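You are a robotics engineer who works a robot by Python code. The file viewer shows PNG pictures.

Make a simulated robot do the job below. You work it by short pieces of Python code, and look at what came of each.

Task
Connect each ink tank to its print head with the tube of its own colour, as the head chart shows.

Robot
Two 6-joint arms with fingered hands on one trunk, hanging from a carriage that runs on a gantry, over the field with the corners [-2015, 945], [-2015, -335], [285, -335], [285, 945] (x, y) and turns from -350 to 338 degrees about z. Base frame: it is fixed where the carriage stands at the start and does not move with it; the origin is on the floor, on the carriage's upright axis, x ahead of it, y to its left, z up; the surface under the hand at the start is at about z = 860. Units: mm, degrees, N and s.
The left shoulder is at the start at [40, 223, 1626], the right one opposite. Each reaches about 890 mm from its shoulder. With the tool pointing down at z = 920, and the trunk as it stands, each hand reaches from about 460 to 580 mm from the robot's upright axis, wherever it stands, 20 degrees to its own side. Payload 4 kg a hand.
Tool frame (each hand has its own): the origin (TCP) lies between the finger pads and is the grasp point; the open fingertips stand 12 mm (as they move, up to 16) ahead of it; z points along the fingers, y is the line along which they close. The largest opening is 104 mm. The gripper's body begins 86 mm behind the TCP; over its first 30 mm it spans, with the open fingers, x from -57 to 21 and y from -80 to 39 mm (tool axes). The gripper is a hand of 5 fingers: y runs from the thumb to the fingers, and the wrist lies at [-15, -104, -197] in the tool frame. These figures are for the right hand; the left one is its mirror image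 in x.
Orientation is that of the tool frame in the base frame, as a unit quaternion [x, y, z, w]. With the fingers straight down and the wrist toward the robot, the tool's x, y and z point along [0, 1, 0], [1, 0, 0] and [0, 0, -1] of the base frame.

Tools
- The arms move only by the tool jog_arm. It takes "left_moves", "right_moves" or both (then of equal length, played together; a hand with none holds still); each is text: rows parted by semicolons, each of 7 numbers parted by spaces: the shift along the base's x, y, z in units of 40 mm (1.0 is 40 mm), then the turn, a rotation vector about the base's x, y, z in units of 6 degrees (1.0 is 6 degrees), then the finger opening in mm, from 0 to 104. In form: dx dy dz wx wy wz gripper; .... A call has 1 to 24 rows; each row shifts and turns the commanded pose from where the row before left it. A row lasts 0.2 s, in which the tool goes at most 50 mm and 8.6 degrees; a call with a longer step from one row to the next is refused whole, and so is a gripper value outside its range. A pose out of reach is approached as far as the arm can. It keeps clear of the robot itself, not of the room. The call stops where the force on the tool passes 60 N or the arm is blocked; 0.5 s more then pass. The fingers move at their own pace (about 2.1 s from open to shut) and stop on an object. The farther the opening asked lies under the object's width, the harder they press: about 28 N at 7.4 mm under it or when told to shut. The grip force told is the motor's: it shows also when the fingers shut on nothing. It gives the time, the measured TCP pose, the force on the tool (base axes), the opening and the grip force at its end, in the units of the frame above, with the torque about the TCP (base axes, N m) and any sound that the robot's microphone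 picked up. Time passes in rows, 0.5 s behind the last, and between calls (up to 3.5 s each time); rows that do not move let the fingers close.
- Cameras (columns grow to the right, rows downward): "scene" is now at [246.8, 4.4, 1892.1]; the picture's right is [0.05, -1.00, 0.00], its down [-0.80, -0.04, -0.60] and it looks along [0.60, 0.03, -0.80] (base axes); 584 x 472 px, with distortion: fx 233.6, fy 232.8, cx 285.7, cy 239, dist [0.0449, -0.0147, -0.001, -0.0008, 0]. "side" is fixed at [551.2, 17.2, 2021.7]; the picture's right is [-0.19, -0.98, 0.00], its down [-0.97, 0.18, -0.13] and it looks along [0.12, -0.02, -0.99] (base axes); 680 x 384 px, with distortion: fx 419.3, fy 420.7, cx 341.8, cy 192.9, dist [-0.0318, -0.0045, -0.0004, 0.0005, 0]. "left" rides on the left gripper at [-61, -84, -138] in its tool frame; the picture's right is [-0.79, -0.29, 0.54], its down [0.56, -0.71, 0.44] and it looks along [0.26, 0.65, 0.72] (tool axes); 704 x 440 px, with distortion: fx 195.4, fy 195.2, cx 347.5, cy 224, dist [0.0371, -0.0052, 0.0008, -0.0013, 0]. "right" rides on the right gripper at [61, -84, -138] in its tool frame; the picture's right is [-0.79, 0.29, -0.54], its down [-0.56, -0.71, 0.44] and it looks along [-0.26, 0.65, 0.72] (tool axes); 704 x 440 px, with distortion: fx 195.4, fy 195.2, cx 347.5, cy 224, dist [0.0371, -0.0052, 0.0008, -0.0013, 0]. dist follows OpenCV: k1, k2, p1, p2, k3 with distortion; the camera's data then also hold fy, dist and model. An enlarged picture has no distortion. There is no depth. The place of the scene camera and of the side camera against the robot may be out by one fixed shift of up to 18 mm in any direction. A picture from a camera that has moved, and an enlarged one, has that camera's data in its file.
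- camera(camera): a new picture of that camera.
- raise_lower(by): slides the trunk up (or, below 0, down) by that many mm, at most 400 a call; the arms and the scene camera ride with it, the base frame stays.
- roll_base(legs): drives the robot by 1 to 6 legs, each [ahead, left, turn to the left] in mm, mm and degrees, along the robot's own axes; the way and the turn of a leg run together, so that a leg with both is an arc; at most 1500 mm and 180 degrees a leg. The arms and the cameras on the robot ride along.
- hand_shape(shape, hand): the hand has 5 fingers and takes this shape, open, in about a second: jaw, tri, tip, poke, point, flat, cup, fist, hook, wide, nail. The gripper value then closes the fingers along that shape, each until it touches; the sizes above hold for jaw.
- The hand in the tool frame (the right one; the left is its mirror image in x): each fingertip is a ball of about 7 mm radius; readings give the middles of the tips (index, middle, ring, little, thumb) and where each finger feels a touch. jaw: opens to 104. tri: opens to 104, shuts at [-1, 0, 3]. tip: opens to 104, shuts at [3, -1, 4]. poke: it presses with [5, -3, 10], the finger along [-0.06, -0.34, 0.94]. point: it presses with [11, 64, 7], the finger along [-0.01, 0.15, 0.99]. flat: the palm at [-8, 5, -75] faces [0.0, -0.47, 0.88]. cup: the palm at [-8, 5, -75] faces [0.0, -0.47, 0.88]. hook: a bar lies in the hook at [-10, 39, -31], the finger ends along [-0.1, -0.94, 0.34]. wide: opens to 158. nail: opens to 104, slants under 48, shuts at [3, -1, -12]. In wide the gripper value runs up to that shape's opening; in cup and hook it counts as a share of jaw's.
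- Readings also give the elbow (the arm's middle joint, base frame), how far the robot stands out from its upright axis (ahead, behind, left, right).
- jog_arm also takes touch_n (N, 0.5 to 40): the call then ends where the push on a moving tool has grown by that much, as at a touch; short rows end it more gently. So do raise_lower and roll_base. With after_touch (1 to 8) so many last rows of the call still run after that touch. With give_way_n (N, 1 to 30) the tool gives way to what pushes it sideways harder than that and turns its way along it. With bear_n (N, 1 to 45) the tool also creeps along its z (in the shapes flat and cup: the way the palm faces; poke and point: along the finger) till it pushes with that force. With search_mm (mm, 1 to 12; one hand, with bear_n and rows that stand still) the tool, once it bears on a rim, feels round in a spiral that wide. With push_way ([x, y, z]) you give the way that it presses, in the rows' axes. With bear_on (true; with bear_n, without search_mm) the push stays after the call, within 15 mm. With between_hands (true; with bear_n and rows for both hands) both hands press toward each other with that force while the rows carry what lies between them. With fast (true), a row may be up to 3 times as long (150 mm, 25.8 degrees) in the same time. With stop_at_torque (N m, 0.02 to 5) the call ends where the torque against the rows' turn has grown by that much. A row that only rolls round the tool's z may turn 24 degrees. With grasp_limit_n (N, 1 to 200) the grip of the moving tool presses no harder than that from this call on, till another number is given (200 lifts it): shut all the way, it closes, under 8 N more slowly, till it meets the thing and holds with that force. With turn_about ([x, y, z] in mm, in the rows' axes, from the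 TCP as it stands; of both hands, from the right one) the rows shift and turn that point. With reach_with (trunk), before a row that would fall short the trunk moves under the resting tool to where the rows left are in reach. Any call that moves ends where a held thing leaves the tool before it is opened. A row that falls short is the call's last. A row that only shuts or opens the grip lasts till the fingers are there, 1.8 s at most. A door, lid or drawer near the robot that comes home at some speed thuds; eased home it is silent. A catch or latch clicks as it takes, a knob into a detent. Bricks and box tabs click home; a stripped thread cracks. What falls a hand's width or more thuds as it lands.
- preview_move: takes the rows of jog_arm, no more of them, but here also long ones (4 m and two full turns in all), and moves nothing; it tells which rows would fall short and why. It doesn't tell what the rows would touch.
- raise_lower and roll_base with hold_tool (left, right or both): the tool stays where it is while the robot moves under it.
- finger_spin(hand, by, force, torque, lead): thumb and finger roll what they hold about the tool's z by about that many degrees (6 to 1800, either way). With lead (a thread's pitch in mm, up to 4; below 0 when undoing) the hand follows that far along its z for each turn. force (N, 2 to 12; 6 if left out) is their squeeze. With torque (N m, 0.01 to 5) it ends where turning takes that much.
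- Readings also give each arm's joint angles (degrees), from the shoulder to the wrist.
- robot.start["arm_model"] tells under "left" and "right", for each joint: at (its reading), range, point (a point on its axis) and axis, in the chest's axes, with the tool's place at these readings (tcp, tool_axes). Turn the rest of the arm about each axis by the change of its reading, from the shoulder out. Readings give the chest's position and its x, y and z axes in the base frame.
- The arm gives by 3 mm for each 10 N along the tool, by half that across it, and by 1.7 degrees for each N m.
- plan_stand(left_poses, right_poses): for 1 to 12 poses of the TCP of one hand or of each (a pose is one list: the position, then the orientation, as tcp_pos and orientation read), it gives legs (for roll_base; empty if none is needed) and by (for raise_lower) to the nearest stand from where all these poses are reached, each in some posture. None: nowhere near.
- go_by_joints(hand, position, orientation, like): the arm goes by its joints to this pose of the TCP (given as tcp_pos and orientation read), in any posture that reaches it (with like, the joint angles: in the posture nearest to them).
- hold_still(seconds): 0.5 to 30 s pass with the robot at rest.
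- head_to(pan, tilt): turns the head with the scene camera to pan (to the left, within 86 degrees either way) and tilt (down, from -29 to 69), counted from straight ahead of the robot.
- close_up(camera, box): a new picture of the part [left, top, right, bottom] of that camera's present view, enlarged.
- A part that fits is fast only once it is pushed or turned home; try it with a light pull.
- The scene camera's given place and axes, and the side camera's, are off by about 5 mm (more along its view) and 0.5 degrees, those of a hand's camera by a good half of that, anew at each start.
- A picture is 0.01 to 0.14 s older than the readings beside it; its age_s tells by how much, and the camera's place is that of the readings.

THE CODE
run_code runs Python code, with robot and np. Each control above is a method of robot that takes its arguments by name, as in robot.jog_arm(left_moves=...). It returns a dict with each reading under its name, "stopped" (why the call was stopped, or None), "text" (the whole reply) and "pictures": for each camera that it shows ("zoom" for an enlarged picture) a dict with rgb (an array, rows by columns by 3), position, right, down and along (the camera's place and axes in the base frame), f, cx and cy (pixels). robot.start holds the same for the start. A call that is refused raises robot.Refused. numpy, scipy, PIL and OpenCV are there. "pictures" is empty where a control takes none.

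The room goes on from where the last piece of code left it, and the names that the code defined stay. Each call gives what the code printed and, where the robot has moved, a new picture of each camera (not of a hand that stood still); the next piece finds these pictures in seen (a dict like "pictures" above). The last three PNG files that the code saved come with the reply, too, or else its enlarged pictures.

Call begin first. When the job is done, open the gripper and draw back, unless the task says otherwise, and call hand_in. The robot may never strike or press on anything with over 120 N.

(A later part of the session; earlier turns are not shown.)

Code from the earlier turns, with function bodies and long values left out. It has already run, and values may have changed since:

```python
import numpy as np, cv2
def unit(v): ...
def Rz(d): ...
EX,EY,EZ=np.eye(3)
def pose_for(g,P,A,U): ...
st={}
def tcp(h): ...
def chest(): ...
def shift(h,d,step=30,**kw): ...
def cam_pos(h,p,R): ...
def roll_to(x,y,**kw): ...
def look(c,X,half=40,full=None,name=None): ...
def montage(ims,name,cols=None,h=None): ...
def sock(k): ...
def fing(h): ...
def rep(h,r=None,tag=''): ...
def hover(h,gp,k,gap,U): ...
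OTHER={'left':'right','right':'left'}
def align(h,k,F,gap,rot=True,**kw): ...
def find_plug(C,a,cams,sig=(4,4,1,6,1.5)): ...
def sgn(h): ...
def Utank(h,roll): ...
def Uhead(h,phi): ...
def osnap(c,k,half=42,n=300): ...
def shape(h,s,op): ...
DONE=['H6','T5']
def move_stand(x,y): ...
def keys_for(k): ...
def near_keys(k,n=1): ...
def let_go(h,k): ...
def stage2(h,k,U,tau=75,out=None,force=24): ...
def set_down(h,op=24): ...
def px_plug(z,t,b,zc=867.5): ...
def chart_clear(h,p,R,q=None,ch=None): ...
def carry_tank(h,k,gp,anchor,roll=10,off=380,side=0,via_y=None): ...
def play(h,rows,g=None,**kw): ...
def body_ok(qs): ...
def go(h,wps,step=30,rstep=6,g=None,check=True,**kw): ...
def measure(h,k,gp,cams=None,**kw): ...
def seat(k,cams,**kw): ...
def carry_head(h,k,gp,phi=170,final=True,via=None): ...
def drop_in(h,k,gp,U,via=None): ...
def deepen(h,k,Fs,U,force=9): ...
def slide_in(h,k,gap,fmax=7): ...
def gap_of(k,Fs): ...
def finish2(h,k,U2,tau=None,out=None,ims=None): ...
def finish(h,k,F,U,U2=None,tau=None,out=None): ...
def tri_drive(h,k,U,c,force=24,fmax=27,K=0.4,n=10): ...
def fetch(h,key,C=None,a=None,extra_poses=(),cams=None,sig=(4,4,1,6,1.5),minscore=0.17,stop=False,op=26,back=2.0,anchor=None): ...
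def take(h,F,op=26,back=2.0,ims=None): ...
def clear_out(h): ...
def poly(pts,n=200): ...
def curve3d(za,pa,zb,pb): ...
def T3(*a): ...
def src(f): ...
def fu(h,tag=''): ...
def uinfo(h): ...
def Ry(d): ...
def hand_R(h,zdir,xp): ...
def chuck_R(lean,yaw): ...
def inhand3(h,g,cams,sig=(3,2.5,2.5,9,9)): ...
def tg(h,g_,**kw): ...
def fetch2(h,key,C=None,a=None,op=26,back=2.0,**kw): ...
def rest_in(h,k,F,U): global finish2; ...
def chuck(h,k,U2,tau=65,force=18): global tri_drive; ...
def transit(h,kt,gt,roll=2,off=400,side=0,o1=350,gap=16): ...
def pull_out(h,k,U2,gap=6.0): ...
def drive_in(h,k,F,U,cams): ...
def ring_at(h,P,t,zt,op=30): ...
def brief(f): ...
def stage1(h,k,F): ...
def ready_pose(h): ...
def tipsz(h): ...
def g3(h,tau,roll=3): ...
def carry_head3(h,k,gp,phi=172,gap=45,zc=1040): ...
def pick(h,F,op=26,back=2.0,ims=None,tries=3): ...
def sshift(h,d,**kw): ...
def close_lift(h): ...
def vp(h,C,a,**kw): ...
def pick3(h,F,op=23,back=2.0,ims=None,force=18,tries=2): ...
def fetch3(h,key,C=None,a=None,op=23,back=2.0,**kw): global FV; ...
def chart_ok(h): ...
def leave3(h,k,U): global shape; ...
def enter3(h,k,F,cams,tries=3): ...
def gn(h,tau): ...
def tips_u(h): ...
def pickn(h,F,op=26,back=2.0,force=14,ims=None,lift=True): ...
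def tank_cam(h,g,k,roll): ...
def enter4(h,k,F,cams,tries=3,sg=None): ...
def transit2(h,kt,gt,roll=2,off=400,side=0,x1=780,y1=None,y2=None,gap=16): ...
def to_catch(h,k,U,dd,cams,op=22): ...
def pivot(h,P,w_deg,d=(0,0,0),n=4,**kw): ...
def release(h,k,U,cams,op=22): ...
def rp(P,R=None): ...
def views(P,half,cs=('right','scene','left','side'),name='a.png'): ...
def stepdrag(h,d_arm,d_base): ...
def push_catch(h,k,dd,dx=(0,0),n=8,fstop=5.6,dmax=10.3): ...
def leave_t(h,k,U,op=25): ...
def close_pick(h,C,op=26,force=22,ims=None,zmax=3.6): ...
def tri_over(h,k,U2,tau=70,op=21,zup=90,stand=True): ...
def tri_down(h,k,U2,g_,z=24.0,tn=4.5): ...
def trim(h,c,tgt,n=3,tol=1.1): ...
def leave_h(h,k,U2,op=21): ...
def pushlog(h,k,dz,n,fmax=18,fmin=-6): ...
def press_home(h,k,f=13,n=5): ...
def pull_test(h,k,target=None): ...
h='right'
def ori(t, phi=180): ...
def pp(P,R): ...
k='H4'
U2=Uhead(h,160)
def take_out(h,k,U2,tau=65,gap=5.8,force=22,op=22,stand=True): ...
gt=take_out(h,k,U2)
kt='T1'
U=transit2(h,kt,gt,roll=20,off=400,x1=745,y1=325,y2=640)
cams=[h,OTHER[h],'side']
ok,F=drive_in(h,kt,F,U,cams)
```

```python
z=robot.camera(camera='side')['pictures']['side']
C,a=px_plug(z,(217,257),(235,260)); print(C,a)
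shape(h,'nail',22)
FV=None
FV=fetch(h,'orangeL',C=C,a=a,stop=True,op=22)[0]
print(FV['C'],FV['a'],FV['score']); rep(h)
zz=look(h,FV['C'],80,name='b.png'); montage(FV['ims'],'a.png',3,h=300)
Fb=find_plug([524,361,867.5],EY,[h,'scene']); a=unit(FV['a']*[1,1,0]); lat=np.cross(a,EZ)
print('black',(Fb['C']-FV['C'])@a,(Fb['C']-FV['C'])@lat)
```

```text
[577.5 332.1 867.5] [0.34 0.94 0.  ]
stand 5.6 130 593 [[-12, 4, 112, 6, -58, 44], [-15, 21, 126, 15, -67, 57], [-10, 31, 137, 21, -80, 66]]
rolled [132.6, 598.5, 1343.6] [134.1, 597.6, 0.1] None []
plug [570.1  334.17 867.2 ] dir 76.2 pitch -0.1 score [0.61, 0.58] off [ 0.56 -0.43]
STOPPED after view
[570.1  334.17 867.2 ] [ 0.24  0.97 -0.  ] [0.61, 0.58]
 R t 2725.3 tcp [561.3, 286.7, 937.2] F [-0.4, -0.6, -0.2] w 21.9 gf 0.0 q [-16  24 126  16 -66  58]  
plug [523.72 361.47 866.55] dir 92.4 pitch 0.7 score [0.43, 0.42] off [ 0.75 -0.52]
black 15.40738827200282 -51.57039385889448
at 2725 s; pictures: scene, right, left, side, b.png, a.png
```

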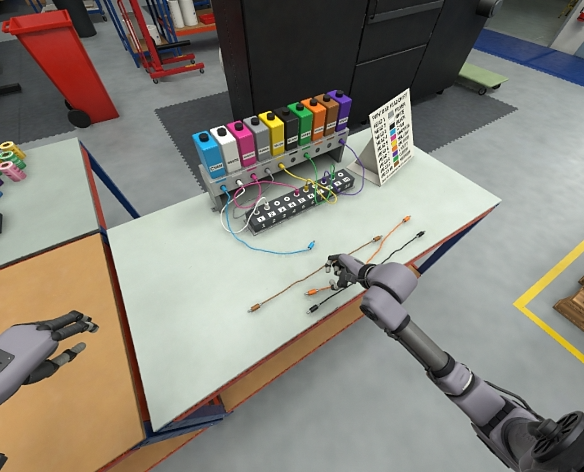

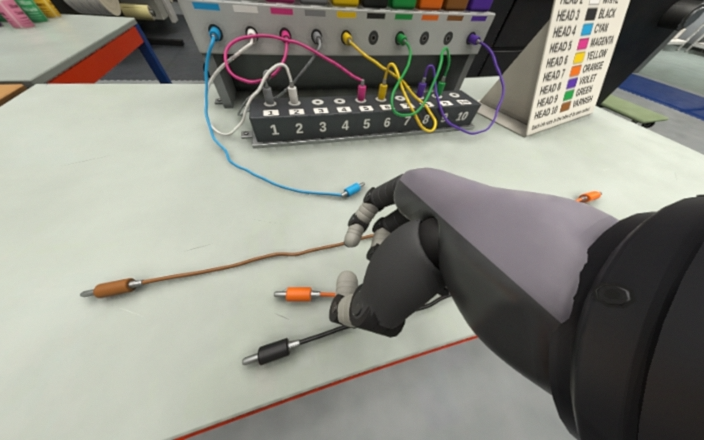

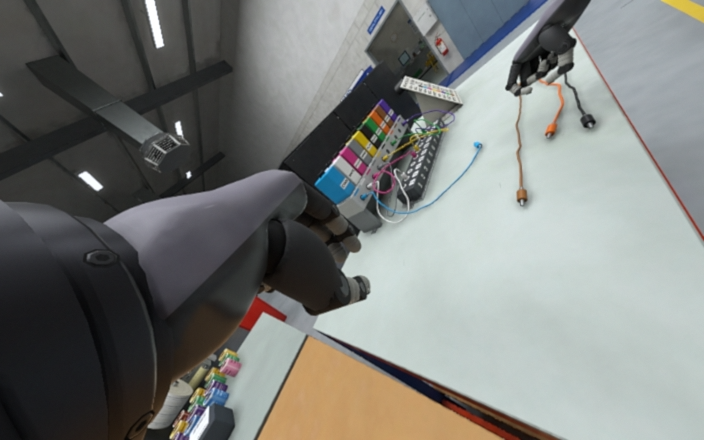

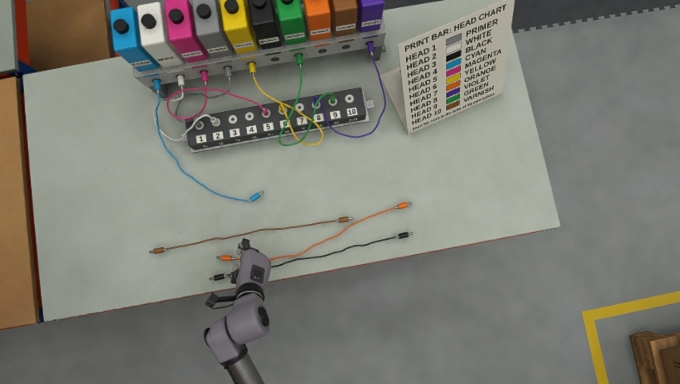

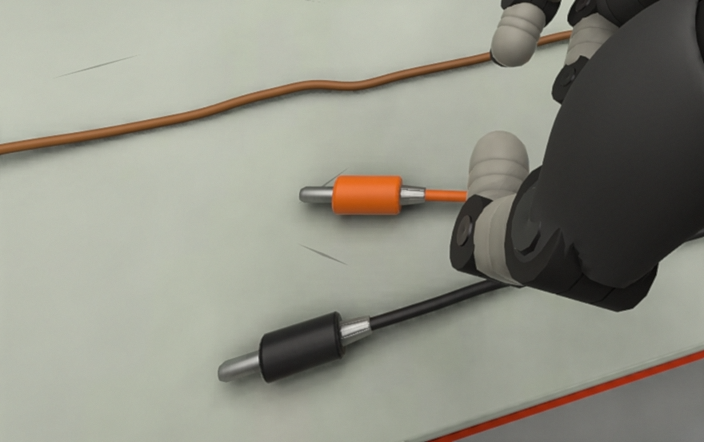

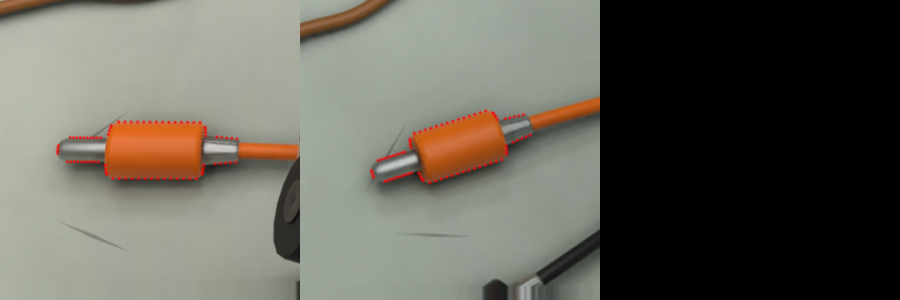

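```python
gp,ims=pickn(h,FV,op=23,ims=FV['ims'],force=24); fing(h)
assert gp is not None and st[h+'_grip_width']>6
a0=tcp(h)[1]@gp[1]
r=go(h,[pp([580,320,950],ori(0.0,160)),pp([640,255,1070],ori(0.3,160))],step=12,rstep=4); rep(h); fing(h)
```

```text
down R t 2729.8 tcp [572.0, 335.3, 855.6] F [-1.0, -0.3, 2.0] w 22.9 gf 0.1 q [-13   9 113  14 -58  39] touch row 11 
  pinch-C [1.09 0.41 1.36]
  w 22.9 gf 0.1 idx [7.2, 17.5, -11.9] thumb [1.5, -19.8, -12.8] touch [None, [-4.0, -13.2, -6.4]] []
  tips z idx 867.9 mid 891.3 th 868.9 F [-1.2, 0.8, 4.2] touch [False, False, False, False, True] w 22.8 gf 0.0
  tips z idx 868.2 mid 898.5 th 868.4 F [-0.9, 1.2, 4.2] touch [True, False, False, False, True] w 10.4 gf 5.0
  w 8.1 gf 10.3 idx [7.1, 7.9, -11.8] thumb [-1.0, -14.7, -13.3] touch [[5.9, 3.7, -13.5], [0.5, -10.1, -11.8]] []
inhand dC(a,lat,u) [ 0.85  1.36 -2.06] yaw,pitch [6.78 5.06] score [0.49, 0.4] off [ 1.49 -0.28]
  plug beyond tips 1.7
  w 8.1 gf 10.3 idx [7.1, 7.9, -11.8] thumb [-1.0, -14.7, -13.3] touch [[5.9, 3.7, -13.5], [0.5, -10.1, -11.8]] []
 R t 2740.3 tcp [645.1, 252.9, 1060.9] F [0.1, 0.4, -1.0] w 7.9 gf 11.1 q [  2  28 128  17 -72  24]  
  w 7.9 gf 11.1 idx [7.1, 7.9, -11.8] thumb [-0.3, -14.4, -13.1] touch [[6.1, 4.0, -13.3], [1.5, -9.9, -12.1]] []
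at 2741 s; pictures: scene, right, side, a.png
```

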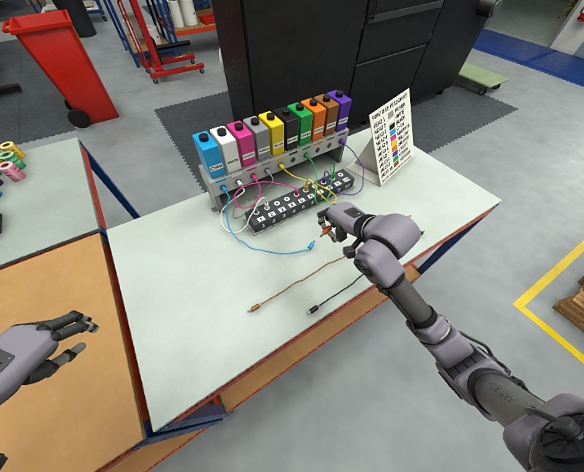

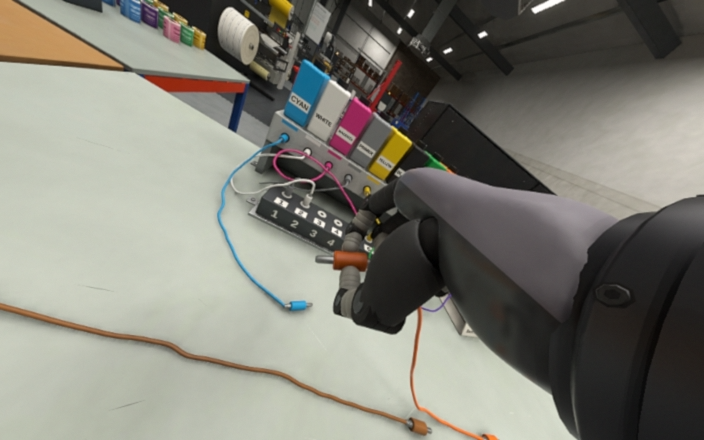

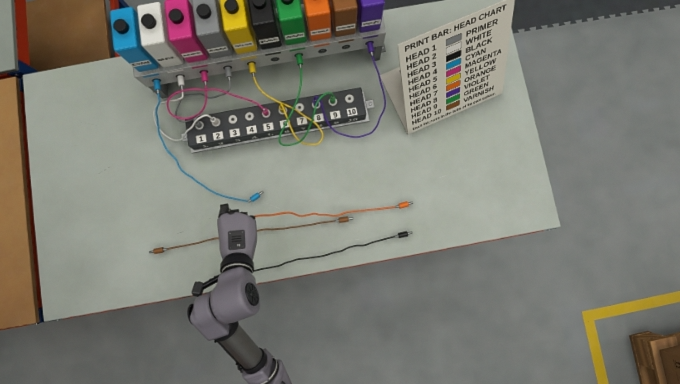

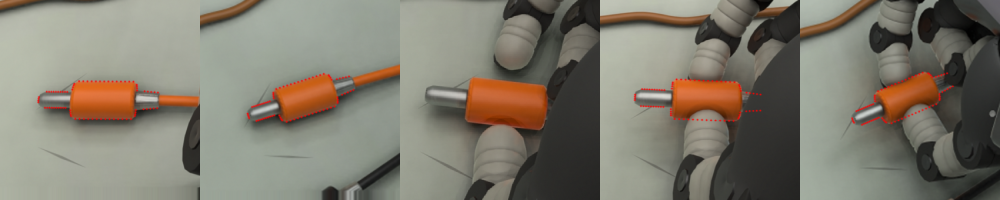

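```python
k='H4'; U=Uhead(h,160); cams=[h,OTHER[h]]
move_stand(280,545)
r=go(h,[pose_for(gp,[870,203,1040],-EZ,U),hover(h,gp,k,55,U)],step=12,rstep=4); rep(h)
r=go(h,[hover(h,gp,k,24,U)],step=4,touch_n=2.5); rep(h,tag='hover'); fing(h)
F=measure(h,k,gp,cams=cams,sig=(2,1.3,1.2,2.0,8))
F,dd=enter4(h,k,F,cams,sg=(1.5,1.0,1.0,1.5,3)); print(dd); fing(h); print(cam_pos(h,*tcp(h)))
```

```text
rolled [280.4, 545.1, 1344.2] [282.2, 545.2, -0.4] None []
 R t 2750.0 tcp [945.2, 199.9, 993.9] F [0.2, -0.2, 0.2] w 7.4 gf 10.5 q [ 13  21  93  62 -31 -98]  
hover R t 2752.2 tcp [945.0, 201.8, 965.1] F [-0.5, -0.5, 0.5] w 7.4 gf 11.3 q [  13   20   89   68  -29 -106]  
  w 7.4 gf 11.3 idx [7.1, 7.9, -11.8] thumb [-0.3, -14.4, -13.1] touch [[5.8, 4.4, -12.0], [1.0, -9.8, -13.2]] []
[('right', [-0.3, -0.5, 0.0], ['H4', 'H3']), ('left', [1.9, 0.5, 0.8], ['H4', 'H3', 'H7'])]
meas lat [0.11 2.73 0.  ] gap 23.9 axis [-0.02  0.09 -1.  ] ang 5.3 score [0.49, 0.33] | inhand [ 1.54  0.39 -2.3 ] [2.25 7.64]
[('right', [0.0, 0.0, 0.0], []), ('left', [1.9, 0.6, 0.6], ['H4', 'H3'])]
meas lat [-0.03 -0.86  0.  ] gap 11.8 axis [ 0.01  0.01 -1.  ] ang 0.7 score [0.42, 0.13] | inhand [-0.26  1.9  -2.56] [1.65 7.62]
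[('right', [0.0, 0.0, 0.0], []), ('left', [2.0, 0.6, 0.6], ['H4', 'H3'])]
meas lat [0.15 1.34 0.  ] gap 4.4 axis [-0.   -0.01 -1.  ] ang 0.6 score [0.44, 0.13] | inhand [ 0.95 -0.02 -1.28] [2.04 7.71]
[('right', [0.0, 0.0, 0.0], []), ('left', [2.0, 0.6, 0.6], ['H4', 'H3'])]
meas lat [ 0.51 -1.38  0.  ] gap 2.4 axis [ 0.  0. -1.] ang 0.3 score [0.46, 0.13] | inhand [ 1.99  3.01 -3.  ] [2.17 7.38]
[('right', [0.2, -0.8, 0.5], ['H4', 'H3']), ('left', [2.0, 0.6, 0.7], ['H4', 'H3'])]
meas lat [-1.09  0.29  0.  ] gap 5.2 axis [-0. -0. -1.] ang 0.3 score [0.44, 0.13] | inhand [ 2.42  1.05 -1.43] [2.14 7.44]
entry 4.9 R t 2758.3 tcp [944.4, 203.8, 937.4] F [0.2, 0.0, -0.6] w 7.3 gf 10.3 q [  12   18   86   69  -28 -116] touch row 12 
[('right', [0.0, 0.0, 0.0], []), ('left', [1.9, 0.5, 0.7], ['H4', 'H3'])]
meas lat [-0.54  0.39  0.  ] gap -3.1 axis [ 0.01 -0.04 -1.  ] ang 2.1 score [0.45, 0.15] | inhand [ 0.27  2.12 -1.93] [3.64 6.21]
4.001362964455495
  w 7.3 gf 10.3 idx [7.1, 7.9, -11.8] thumb [-0.3, -14.4, -13.1] touch [[4.9, 3.8, -12.0], [0.6, -9.9, -13.1]] []
[774.07 185.87 915.3 ]
at 2758 s; pictures: scene, right, left, side, a.png
```

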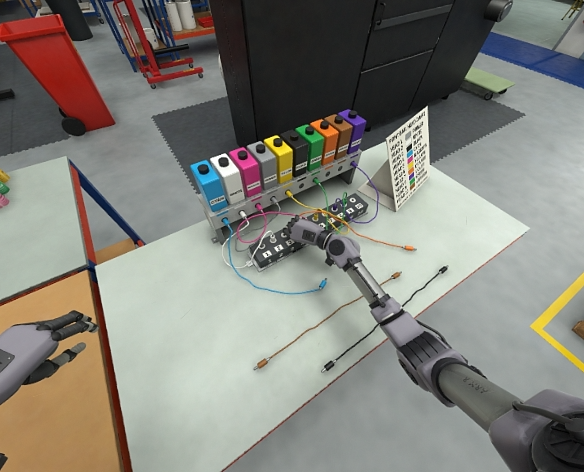

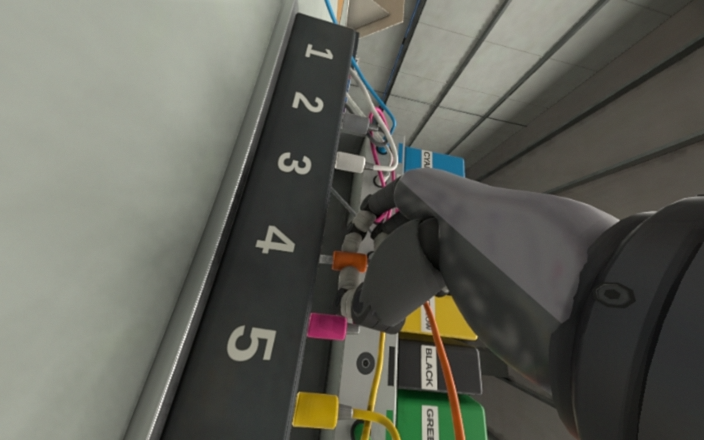

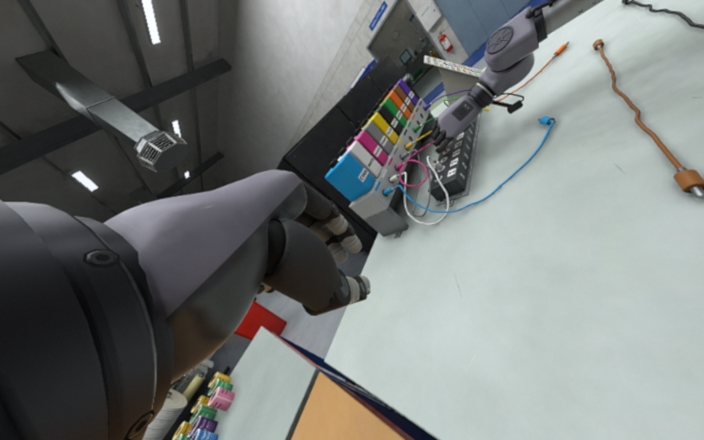

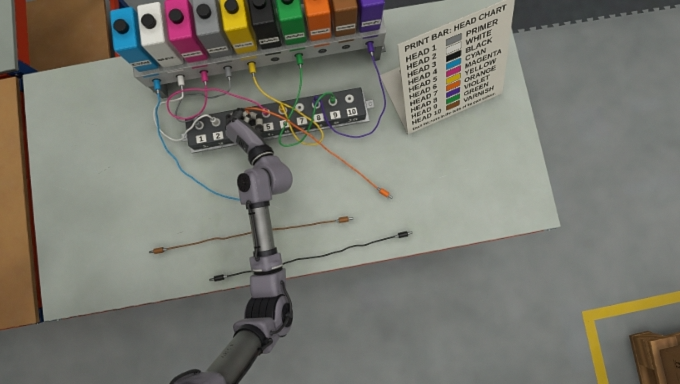

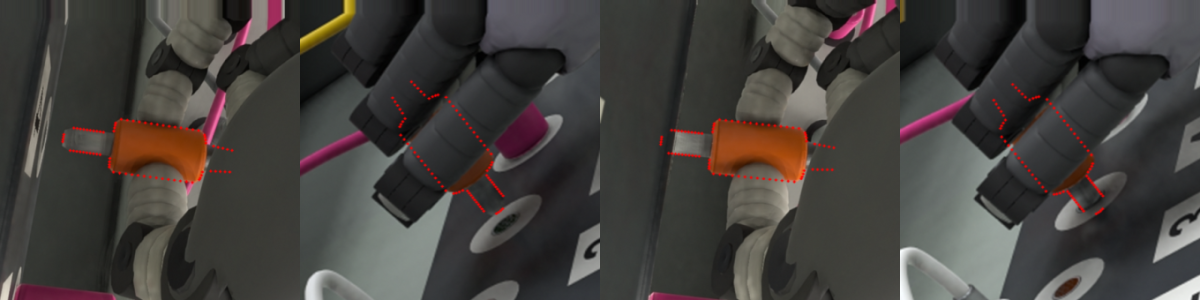

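```python
tg(h,0,grasp_limit_n=15)
d=push_catch(h,k,dd-0.5,n=9); fing(h)
assert d>7.3
Fs=release(h,k,U,cams,op=21)
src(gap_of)
g0=float((Fs['C']-sock(k))[2]-13); print(g0)
assert 3.5<g0<8.5
U2=Uhead(h,160)
gt=take_out(h,k,U2,gap=g0)
```

```text
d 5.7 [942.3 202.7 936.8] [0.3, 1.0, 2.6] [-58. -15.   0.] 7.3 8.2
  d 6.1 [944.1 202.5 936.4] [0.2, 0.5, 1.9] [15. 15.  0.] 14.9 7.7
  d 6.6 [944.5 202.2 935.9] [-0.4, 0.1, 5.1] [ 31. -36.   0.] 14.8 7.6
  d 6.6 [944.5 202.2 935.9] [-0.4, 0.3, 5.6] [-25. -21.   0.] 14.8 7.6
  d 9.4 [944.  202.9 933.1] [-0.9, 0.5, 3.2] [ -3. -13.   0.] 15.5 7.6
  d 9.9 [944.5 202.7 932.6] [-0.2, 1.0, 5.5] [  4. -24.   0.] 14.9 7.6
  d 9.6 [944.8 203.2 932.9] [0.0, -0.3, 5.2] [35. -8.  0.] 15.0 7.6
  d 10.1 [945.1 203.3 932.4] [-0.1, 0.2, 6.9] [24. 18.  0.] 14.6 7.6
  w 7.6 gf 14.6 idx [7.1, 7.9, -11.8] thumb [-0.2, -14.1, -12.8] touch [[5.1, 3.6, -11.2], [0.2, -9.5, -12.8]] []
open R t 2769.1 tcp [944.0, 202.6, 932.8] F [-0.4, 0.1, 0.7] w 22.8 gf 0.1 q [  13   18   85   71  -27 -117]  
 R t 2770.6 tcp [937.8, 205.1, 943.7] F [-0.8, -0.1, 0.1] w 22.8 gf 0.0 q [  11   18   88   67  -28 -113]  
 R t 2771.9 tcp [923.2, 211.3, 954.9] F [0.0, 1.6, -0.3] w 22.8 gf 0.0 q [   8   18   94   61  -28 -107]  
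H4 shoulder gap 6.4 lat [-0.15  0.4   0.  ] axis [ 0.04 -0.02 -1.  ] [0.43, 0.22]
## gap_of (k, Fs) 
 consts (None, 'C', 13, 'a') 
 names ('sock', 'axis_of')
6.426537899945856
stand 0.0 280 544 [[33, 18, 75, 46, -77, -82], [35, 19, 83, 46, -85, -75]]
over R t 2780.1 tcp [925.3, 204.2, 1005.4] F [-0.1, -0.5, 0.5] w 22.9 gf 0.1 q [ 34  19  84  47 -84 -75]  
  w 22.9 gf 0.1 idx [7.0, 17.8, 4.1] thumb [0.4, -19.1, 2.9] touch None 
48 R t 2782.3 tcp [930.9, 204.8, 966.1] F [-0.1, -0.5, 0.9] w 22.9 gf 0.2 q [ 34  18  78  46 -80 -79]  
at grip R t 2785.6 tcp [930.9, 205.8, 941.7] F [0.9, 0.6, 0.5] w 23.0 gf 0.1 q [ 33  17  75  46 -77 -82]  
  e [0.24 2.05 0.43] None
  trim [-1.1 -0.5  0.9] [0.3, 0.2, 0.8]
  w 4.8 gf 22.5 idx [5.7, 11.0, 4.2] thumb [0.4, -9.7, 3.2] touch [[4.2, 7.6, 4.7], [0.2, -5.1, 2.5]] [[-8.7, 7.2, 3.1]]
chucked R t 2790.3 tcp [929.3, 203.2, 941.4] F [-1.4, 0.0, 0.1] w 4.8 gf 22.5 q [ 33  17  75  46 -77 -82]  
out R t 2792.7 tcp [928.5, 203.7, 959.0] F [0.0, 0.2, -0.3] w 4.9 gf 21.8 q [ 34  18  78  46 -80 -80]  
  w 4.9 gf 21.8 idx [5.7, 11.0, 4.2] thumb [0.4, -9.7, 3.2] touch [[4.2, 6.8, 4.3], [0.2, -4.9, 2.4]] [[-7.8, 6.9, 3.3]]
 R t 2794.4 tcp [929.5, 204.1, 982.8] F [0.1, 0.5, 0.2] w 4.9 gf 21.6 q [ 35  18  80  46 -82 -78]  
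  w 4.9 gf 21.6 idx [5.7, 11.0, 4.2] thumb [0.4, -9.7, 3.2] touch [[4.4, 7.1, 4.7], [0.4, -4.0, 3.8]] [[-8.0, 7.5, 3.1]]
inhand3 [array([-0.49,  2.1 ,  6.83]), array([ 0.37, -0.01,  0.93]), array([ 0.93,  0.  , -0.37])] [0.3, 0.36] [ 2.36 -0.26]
at 2794 s; pictures: scene, right, side, a.png
```

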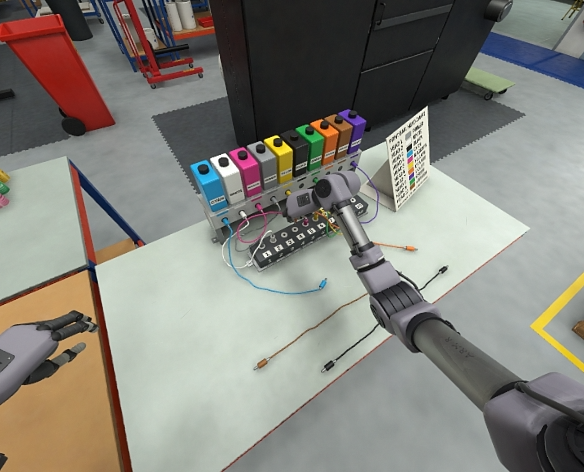

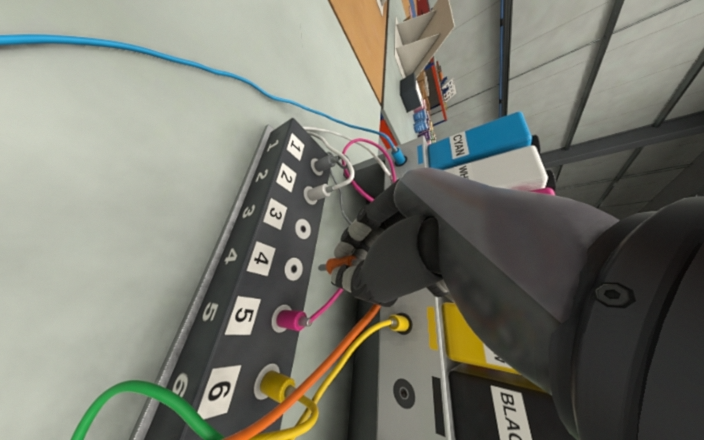

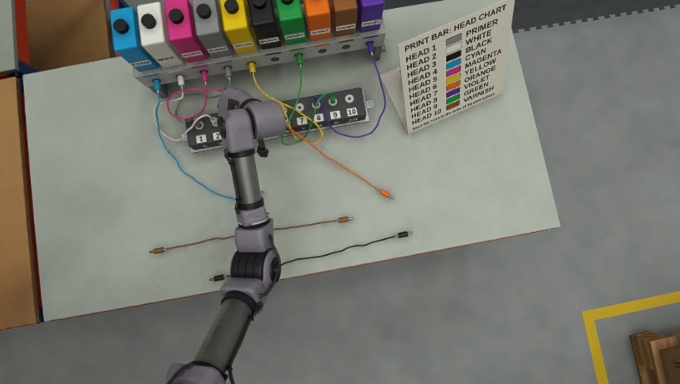

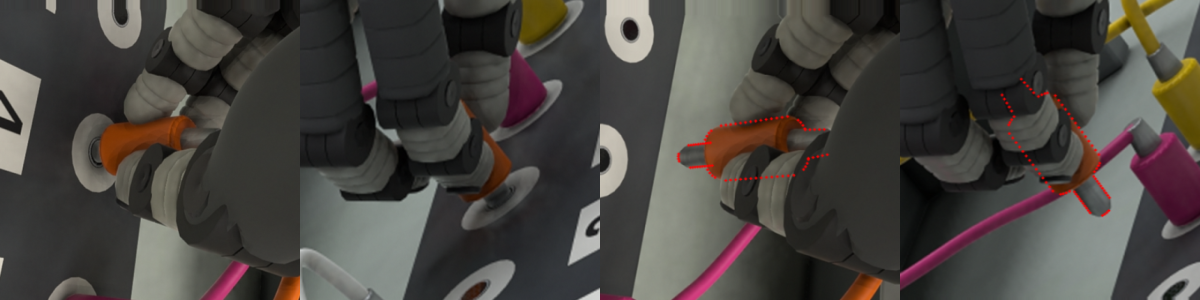

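```python
def transit3(h,kt,gt,roll=35,off=400,x1=850,y1=None,y2=None,gap=16,z1=1060,tn=4):
    s=sgn(h); S=sock(kt); U=Utank(h,roll); p,R=tcp(h); cp,_=chest(); C=p+R@gt[0]
    go(h,[(p+[-15,0,1035-C[2]],R)],step=10)
    y=float(np.clip(S[1]+s*off,-330,940))
    y1=C[1] if y1 is None else y1
    go(h,[pose_for(gt,[x1,y1,z1],[0,s*0.6,-0.8],[0,s*0.8,0.6])],step=15,rstep=5)
    y2=y1+(y-cp[1]) if y2 is None else y2
    ya=cp[1]+(y2-y1)
    move_stand(280,ya); fing(h)
    if abs(ya-y)>15: roll_to(280,y,hold_tool=h); rep(h,tag='held')
    go(h,[pose_for(gt,[890,0.5*(y2+S[1]),1080],Rz(s*40)@[0.94,0,-0.34],Rz(s*40)@[0.34,0,0.94]),pose_for(gt,S+[-90,0,70],EX,U)],step=15,rstep=5)
    r=go(h,[pose_for(gt,S+[-52,0,25],EX,U),hover(h,gt,kt,gap,U)],step=4,touch_n=tn); rep(h,tag='hover'); fing(h)
    return U
kt='T8'
U=transit3(h,kt,gt,roll=35,x1=850,y1=195,z1=1080)
cams=[h,OTHER[h],'side']
zz=views(sock(kt)+[-90,0,-20],110,cs=('left','scene','right','side'),name='b.png')
F=measure(h,kt,gt,cams=cams); montage(F['ims'],'a.png',3,h=360)
```

```text
rolled [279.7, 380.9, 1344.3] [280.8, 381.2, -0.5] None []
  w 5.4 gf 21.8 idx [5.7, 11.0, 4.2] thumb [1.1, -10.0, 2.9] touch [[4.0, 6.7, 3.4], [-0.2, -6.1, 3.2]] [[-8.0, 5.4, 2.7]]
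hover R t 2813.2 tcp [997.4, -22.6, 991.2] F [1.5, 0.7, 2.3] w 4.5 gf 21.6 q [ 28   8  71 -16 -50 138]  
  w 4.5 gf 21.6 idx [6.7, 10.4, 4.2] thumb [-1.4, -9.2, 2.9] touch [[4.2, 7.7, 4.3], [-1.5, -4.6, 3.6]] [[-8.0, 7.7, 3.0]]
[('right', [-0.3, 0.2, -0.6], ['T8', 'T9']), ('left', [3.1, 1.8, -0.2], ['T8', 'T9', 'T6']), ('side', [0.0, 0.0, -0.0], ['T8', 'T9', 'T6'])]
meas lat [ 0.    0.6  -3.83] gap 13.4 axis [ 1.    0.08 -0.06] ang 5.6 score [0.26, 0.37, 0.32] | inhand [  7.03  -2.48 -20.29] [ -3.01 -43.  ]
at 2825 s; pictures: scene, right, left, side, b.png, a.png
```

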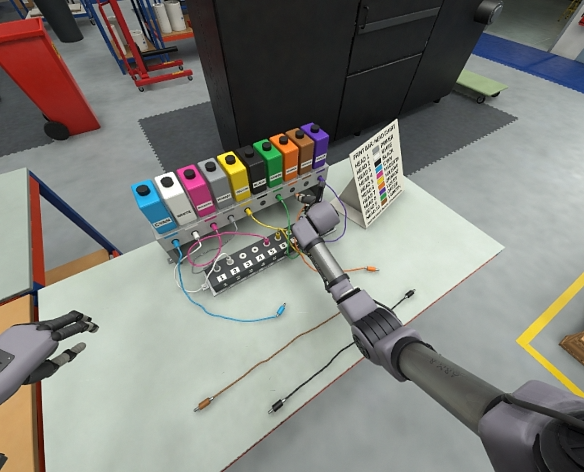

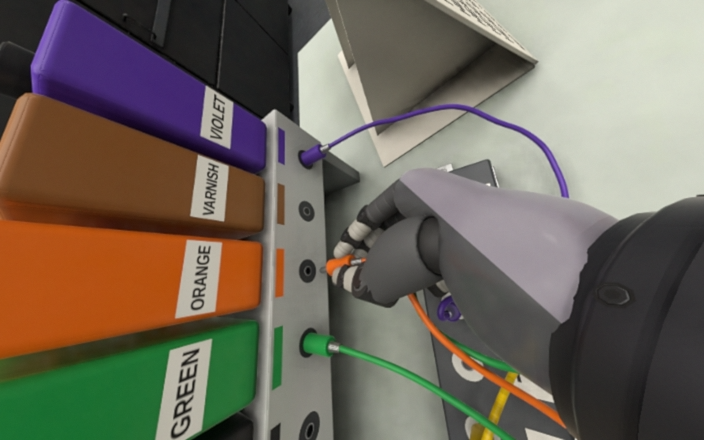

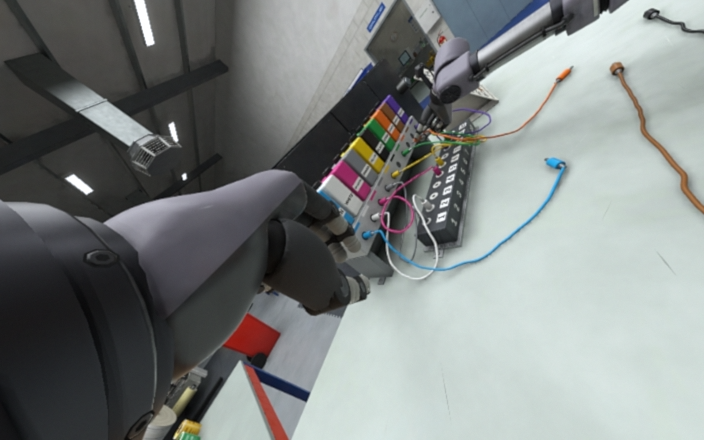

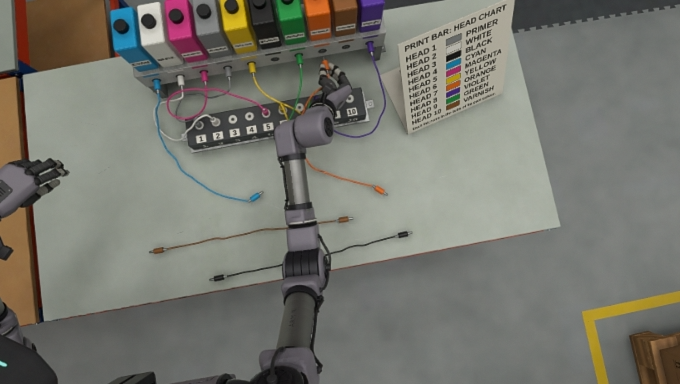

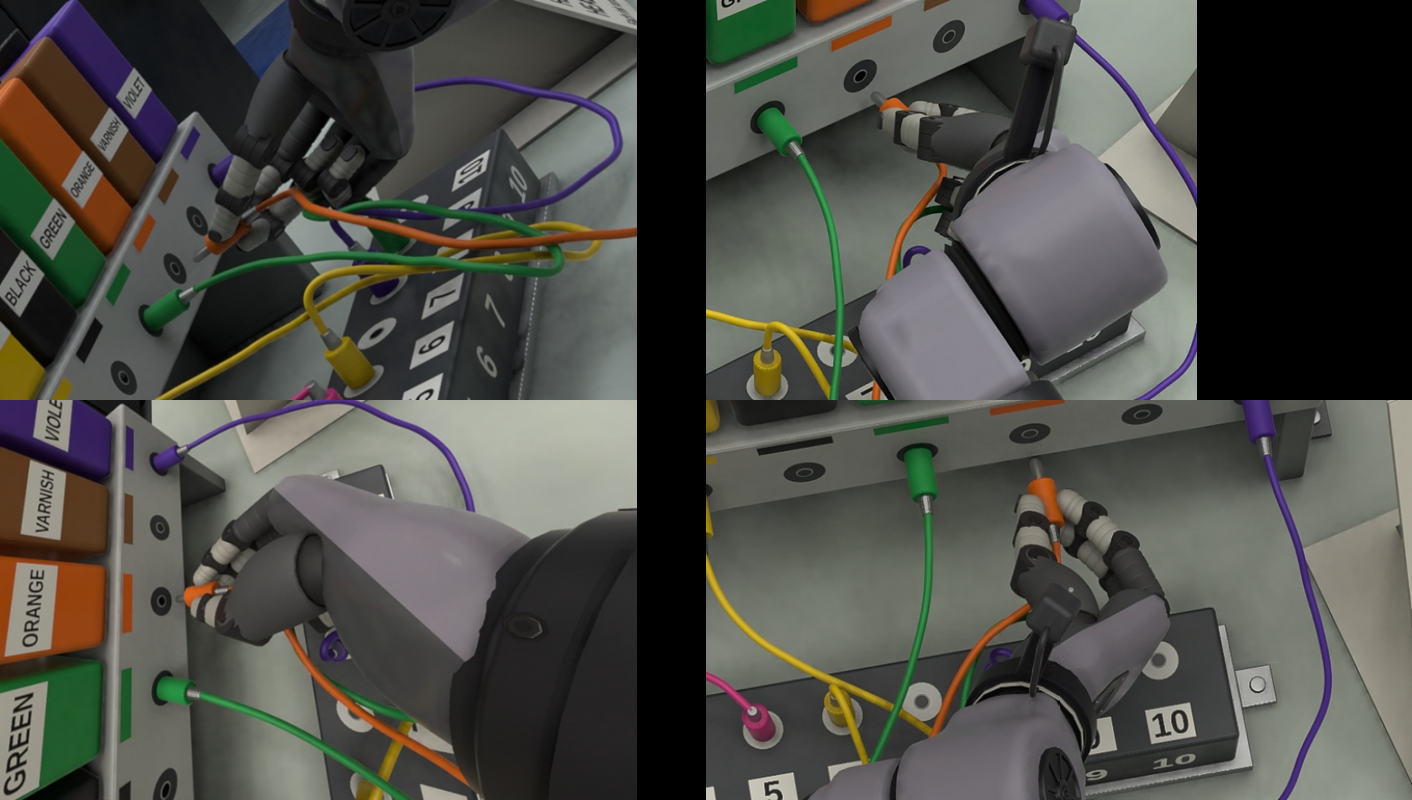

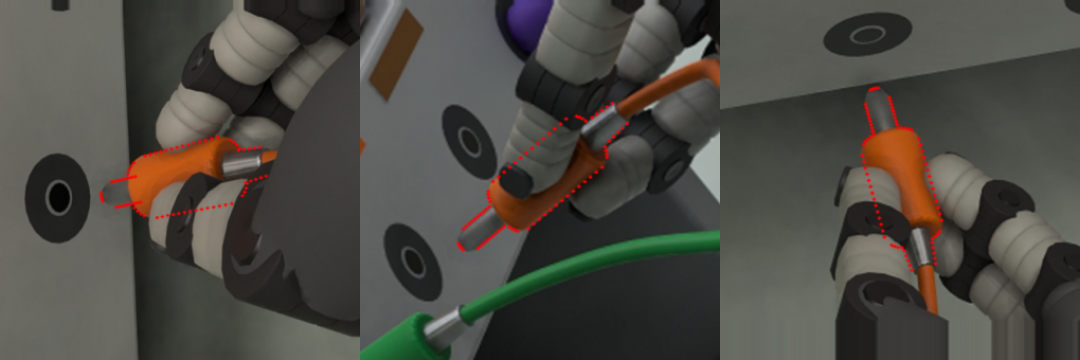

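```python
align(h,kt,F,11); rep(h); F=measure(h,kt,F['g'],cams=cams,sig=(2,2,2,4,5))
assert np.linalg.norm(st[h+'_force'])<7
ok,F=drive_in(h,kt,F,U,cams)
print(DONE); rep(h); fing(h)
if ok:
    s_=leave_t(h,kt,U)
    if not s_: clear_out(h)
z1=look('side',[840,0,900],220,name='b.png')
```

```text
R t 2826.9 tcp [998.8, -18.8, 992.8] F [-1.1, -1.7, -1.0] w 4.4 gf 22.2 q [ 28   6  69 -23 -47 146]  
[('right', [-1.0, 0.3, -1.3], ['T8', 'T9']), ('left', [3.1, 1.8, -0.1], ['T8', 'T9', 'T6']), ('side', [0.0, 0.0, -0.0], ['T8', 'T9', 'T6'])]
meas lat [ 0.    1.8  -0.76] gap 11.3 axis [ 1.    0.02 -0.01] ang 1.1 score [0.28, 0.37, 0.33] | inhand [  8.27  -2.77 -20.54] [ -2.47 -43.48]
[('right', [-1.1, -0.1, -1.1], ['T8', 'T9']), ('left', [1.9, 0.9, 0.7], ['T8', 'T9', 'T6']), ('side', [0.0, 0.0, -0.0], ['T8', 'T9', 'T6'])]
meas lat [ 0.    0.79 -0.71] gap 5.1 axis [ 1.    0.01 -0.01] ang 0.9 score [0.3, 0.36, 0.32] | inhand [  7.68  -1.86 -21.96] [ -2.03 -44.23]
[('right', [-0.5, 0.9, -0.8], ['T8', 'T9']), ('left', [1.9, 0.9, 0.7], ['T8', 'T9', 'T6']), ('side', [0.0, 0.0, -0.0], ['T8', 'T9', 'T6'])]
meas lat [ 0.    0.27 -1.08] gap 3.0 axis [ 1.    0.02 -0.01] ang 1.2 score [0.36, 0.33, 0.31] | inhand [  7.58  -3.09 -20.78] [ -1.21 -45.42]
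[('right', [-0.8, -0.1, -1.2], ['T8', 'T9']), ('left', [1.8, 0.8, 0.8], ['T8', 'T9', 'T6']), ('side', [0.0, 0.0, -0.0], ['T8', 'T9', 'T6'])]
meas lat [ 0.    0.01 -0.6 ] gap 2.9 axis [ 1.    0.   -0.01] ang 0.5 score [0.37, 0.34, 0.3] | inhand [  7.79  -1.77 -21.01] [ -1.33 -45.61]
slide R t 2841.4 tcp [1014.7, -20.2, 992.9] F [-2.1, -1.3, -1.9] w 4.2 gf 21.8 q [ 31   5  62 -30 -44 153] touch row 9  
depth 4.7 M [  0. -43. 146.]
  push fa 23.7 fu 0.9 ft -5.2 | back 15.6 u 2.3 t 1.1 | Mu -44 Mt -28 | th [-4.2, -10.1, 3.1] touch xx--x gf 23  
  push fa 19.7 fu 0.5 ft -3.6 | back 10.4 u 2.5 t 0.1 | Mu -58 Mt -57 | th [-4.8, -10.7, 3.4] touch xx--x gf 24 ['heard: snap'] 
snap True
  eased 13.2
['H6', 'T5', 'H8', 'T10', 'H9', 'T7', 'T4', 'H1', 'T2', 'H2', 'T3', 'H5', 'T1', 'T8']
 R t 2849.7 tcp [1025.4, -21.9, 994.4] F [-13.2, 1.0, -1.2] w 4.0 gf 23.8 q [ 34   5  57 -30 -43 154]  
  w 4.0 gf 23.8 idx [5.9, 7.9, 2.7] thumb [-4.8, -10.7, 3.4] touch [[3.1, 5.3, 3.3], [-4.8, -5.5, 3.1]] [[-8.5, 6.2, 3.3]]
open R t 2852.2 tcp [1025.8, -21.8, 993.9] F [-2.3, 1.2, -0.5] w 25.9 gf 0.0 q [ 34   5  58 -29 -44 153]  
 R t 2853.4 tcp [1022.0, -25.4, 1001.6] F [-2.1, 1.5, -0.4] w 25.9 gf 0.1 q [ 33   6  61 -28 -44 153]  
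 R t 2855.4 tcp [1015.3, -35.2, 1013.8] F [-1.7, 1.2, -2.6] w 25.9 gf 0.1 q [ 32   7  64 -26 -46 151] touch row 7  
STOPPED
T8 shoulder gap 0.0 lat [ 0.   -0.46 -0.1 ] axis [ 1.    0.03 -0.02] [0.12, 0.41, 0.23]
at 2855 s; pictures: scene, right, side, a.png, b.png
```

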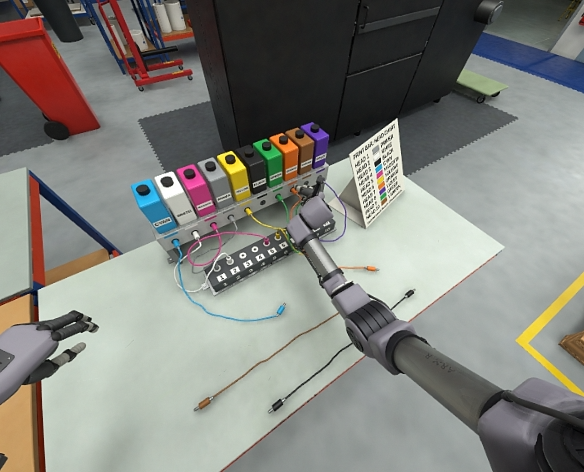

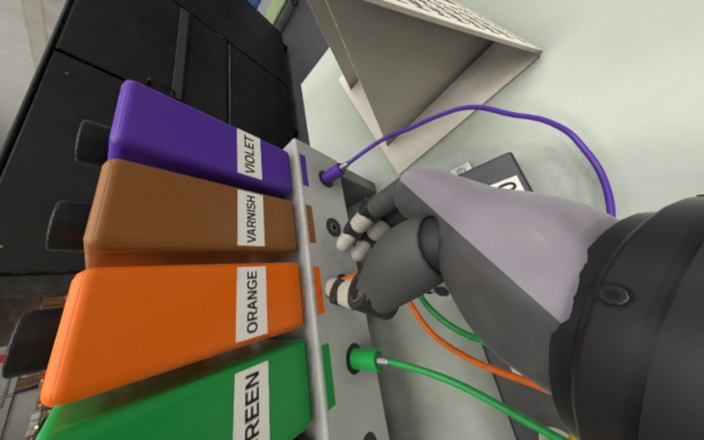

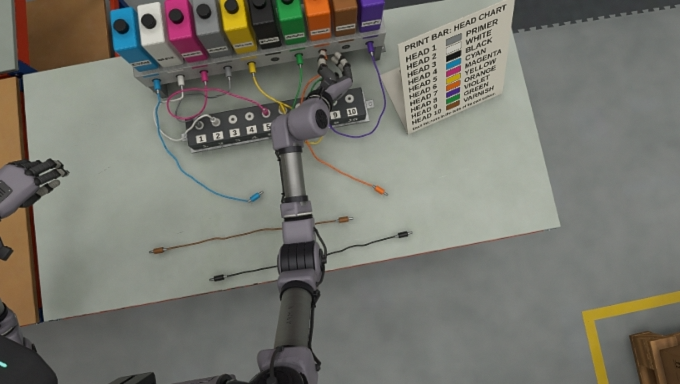

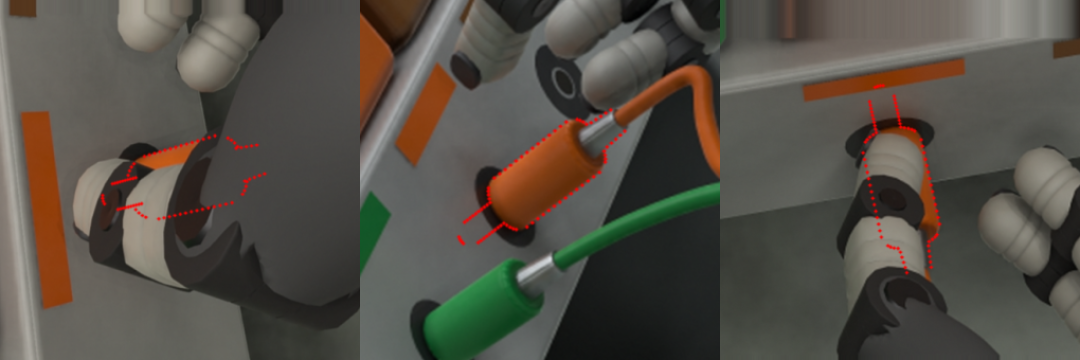

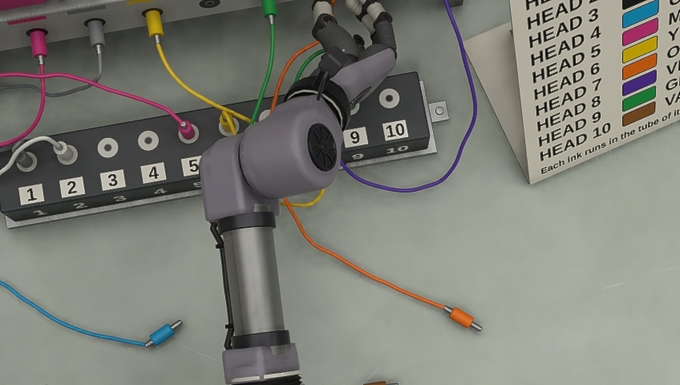

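```python
print(st['right_torque'])
z1=look('left',[960,-20,975],60,name='a.png'); z2=look('scene',[960,-20,975],70,name='b.png')
```

```text
[0.04, -0.11, -0.06]
at 2855 s; pictures: a.png, b.png
```

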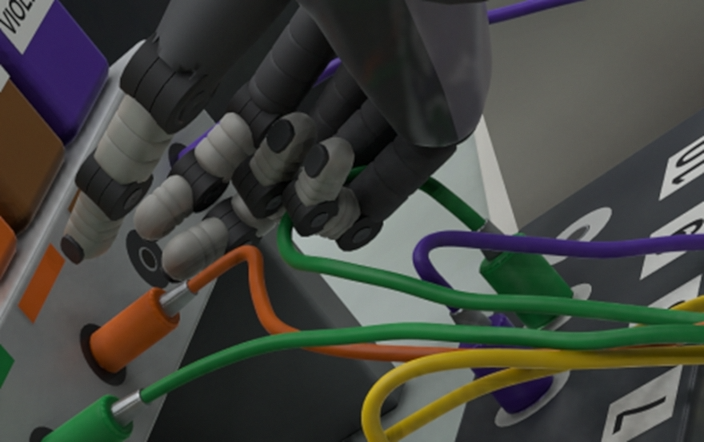

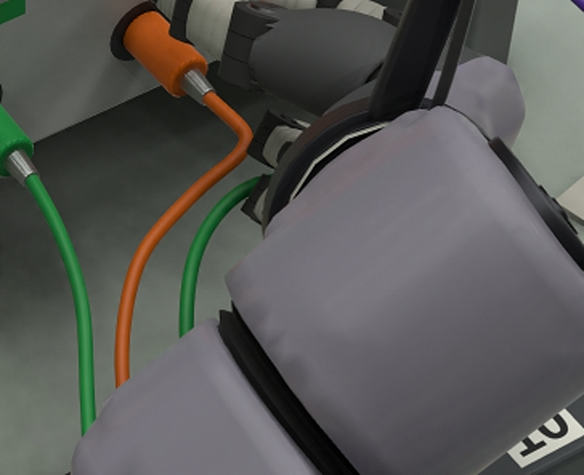

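```python
ims=[]
for d in ([-18,0,-3],[-18,0,-3],[-18,0,-2],[-18,0,0]):
    r=shift(h,d,step=3,touch_n=4); rep(h); ims.append(look('left',[945,-20,975],65)['rgb'])
    if np.linalg.norm(st[h+'_force'])>5.5: break
montage(ims,'a.png',2,h=400)
```

```text
R t 2858.0 tcp [998.2, -36.0, 1010.4] F [0.6, -0.2, 0.7] w 25.9 gf 0.1 q [ 29   7  69 -25 -48 150]  
 R t 2860.0 tcp [980.5, -35.8, 1009.8] F [-0.5, 1.3, 0.0] w 25.9 gf 0.0 q [ 25   8  74 -24 -50 149]  
 R t 2861.8 tcp [963.0, -36.3, 1006.4] F [-0.1, 0.2, 0.3] w 25.9 gf 0.0 q [ 22   8  79 -24 -51 149]  
 R t 2863.4 tcp [944.2, -36.1, 1006.6] F [1.2, -0.4, 0.8] w 25.9 gf 0.1 q [ 19   8  84 -23 -52 149]
at 2864 s; pictures: scene, right, side, a.png
```

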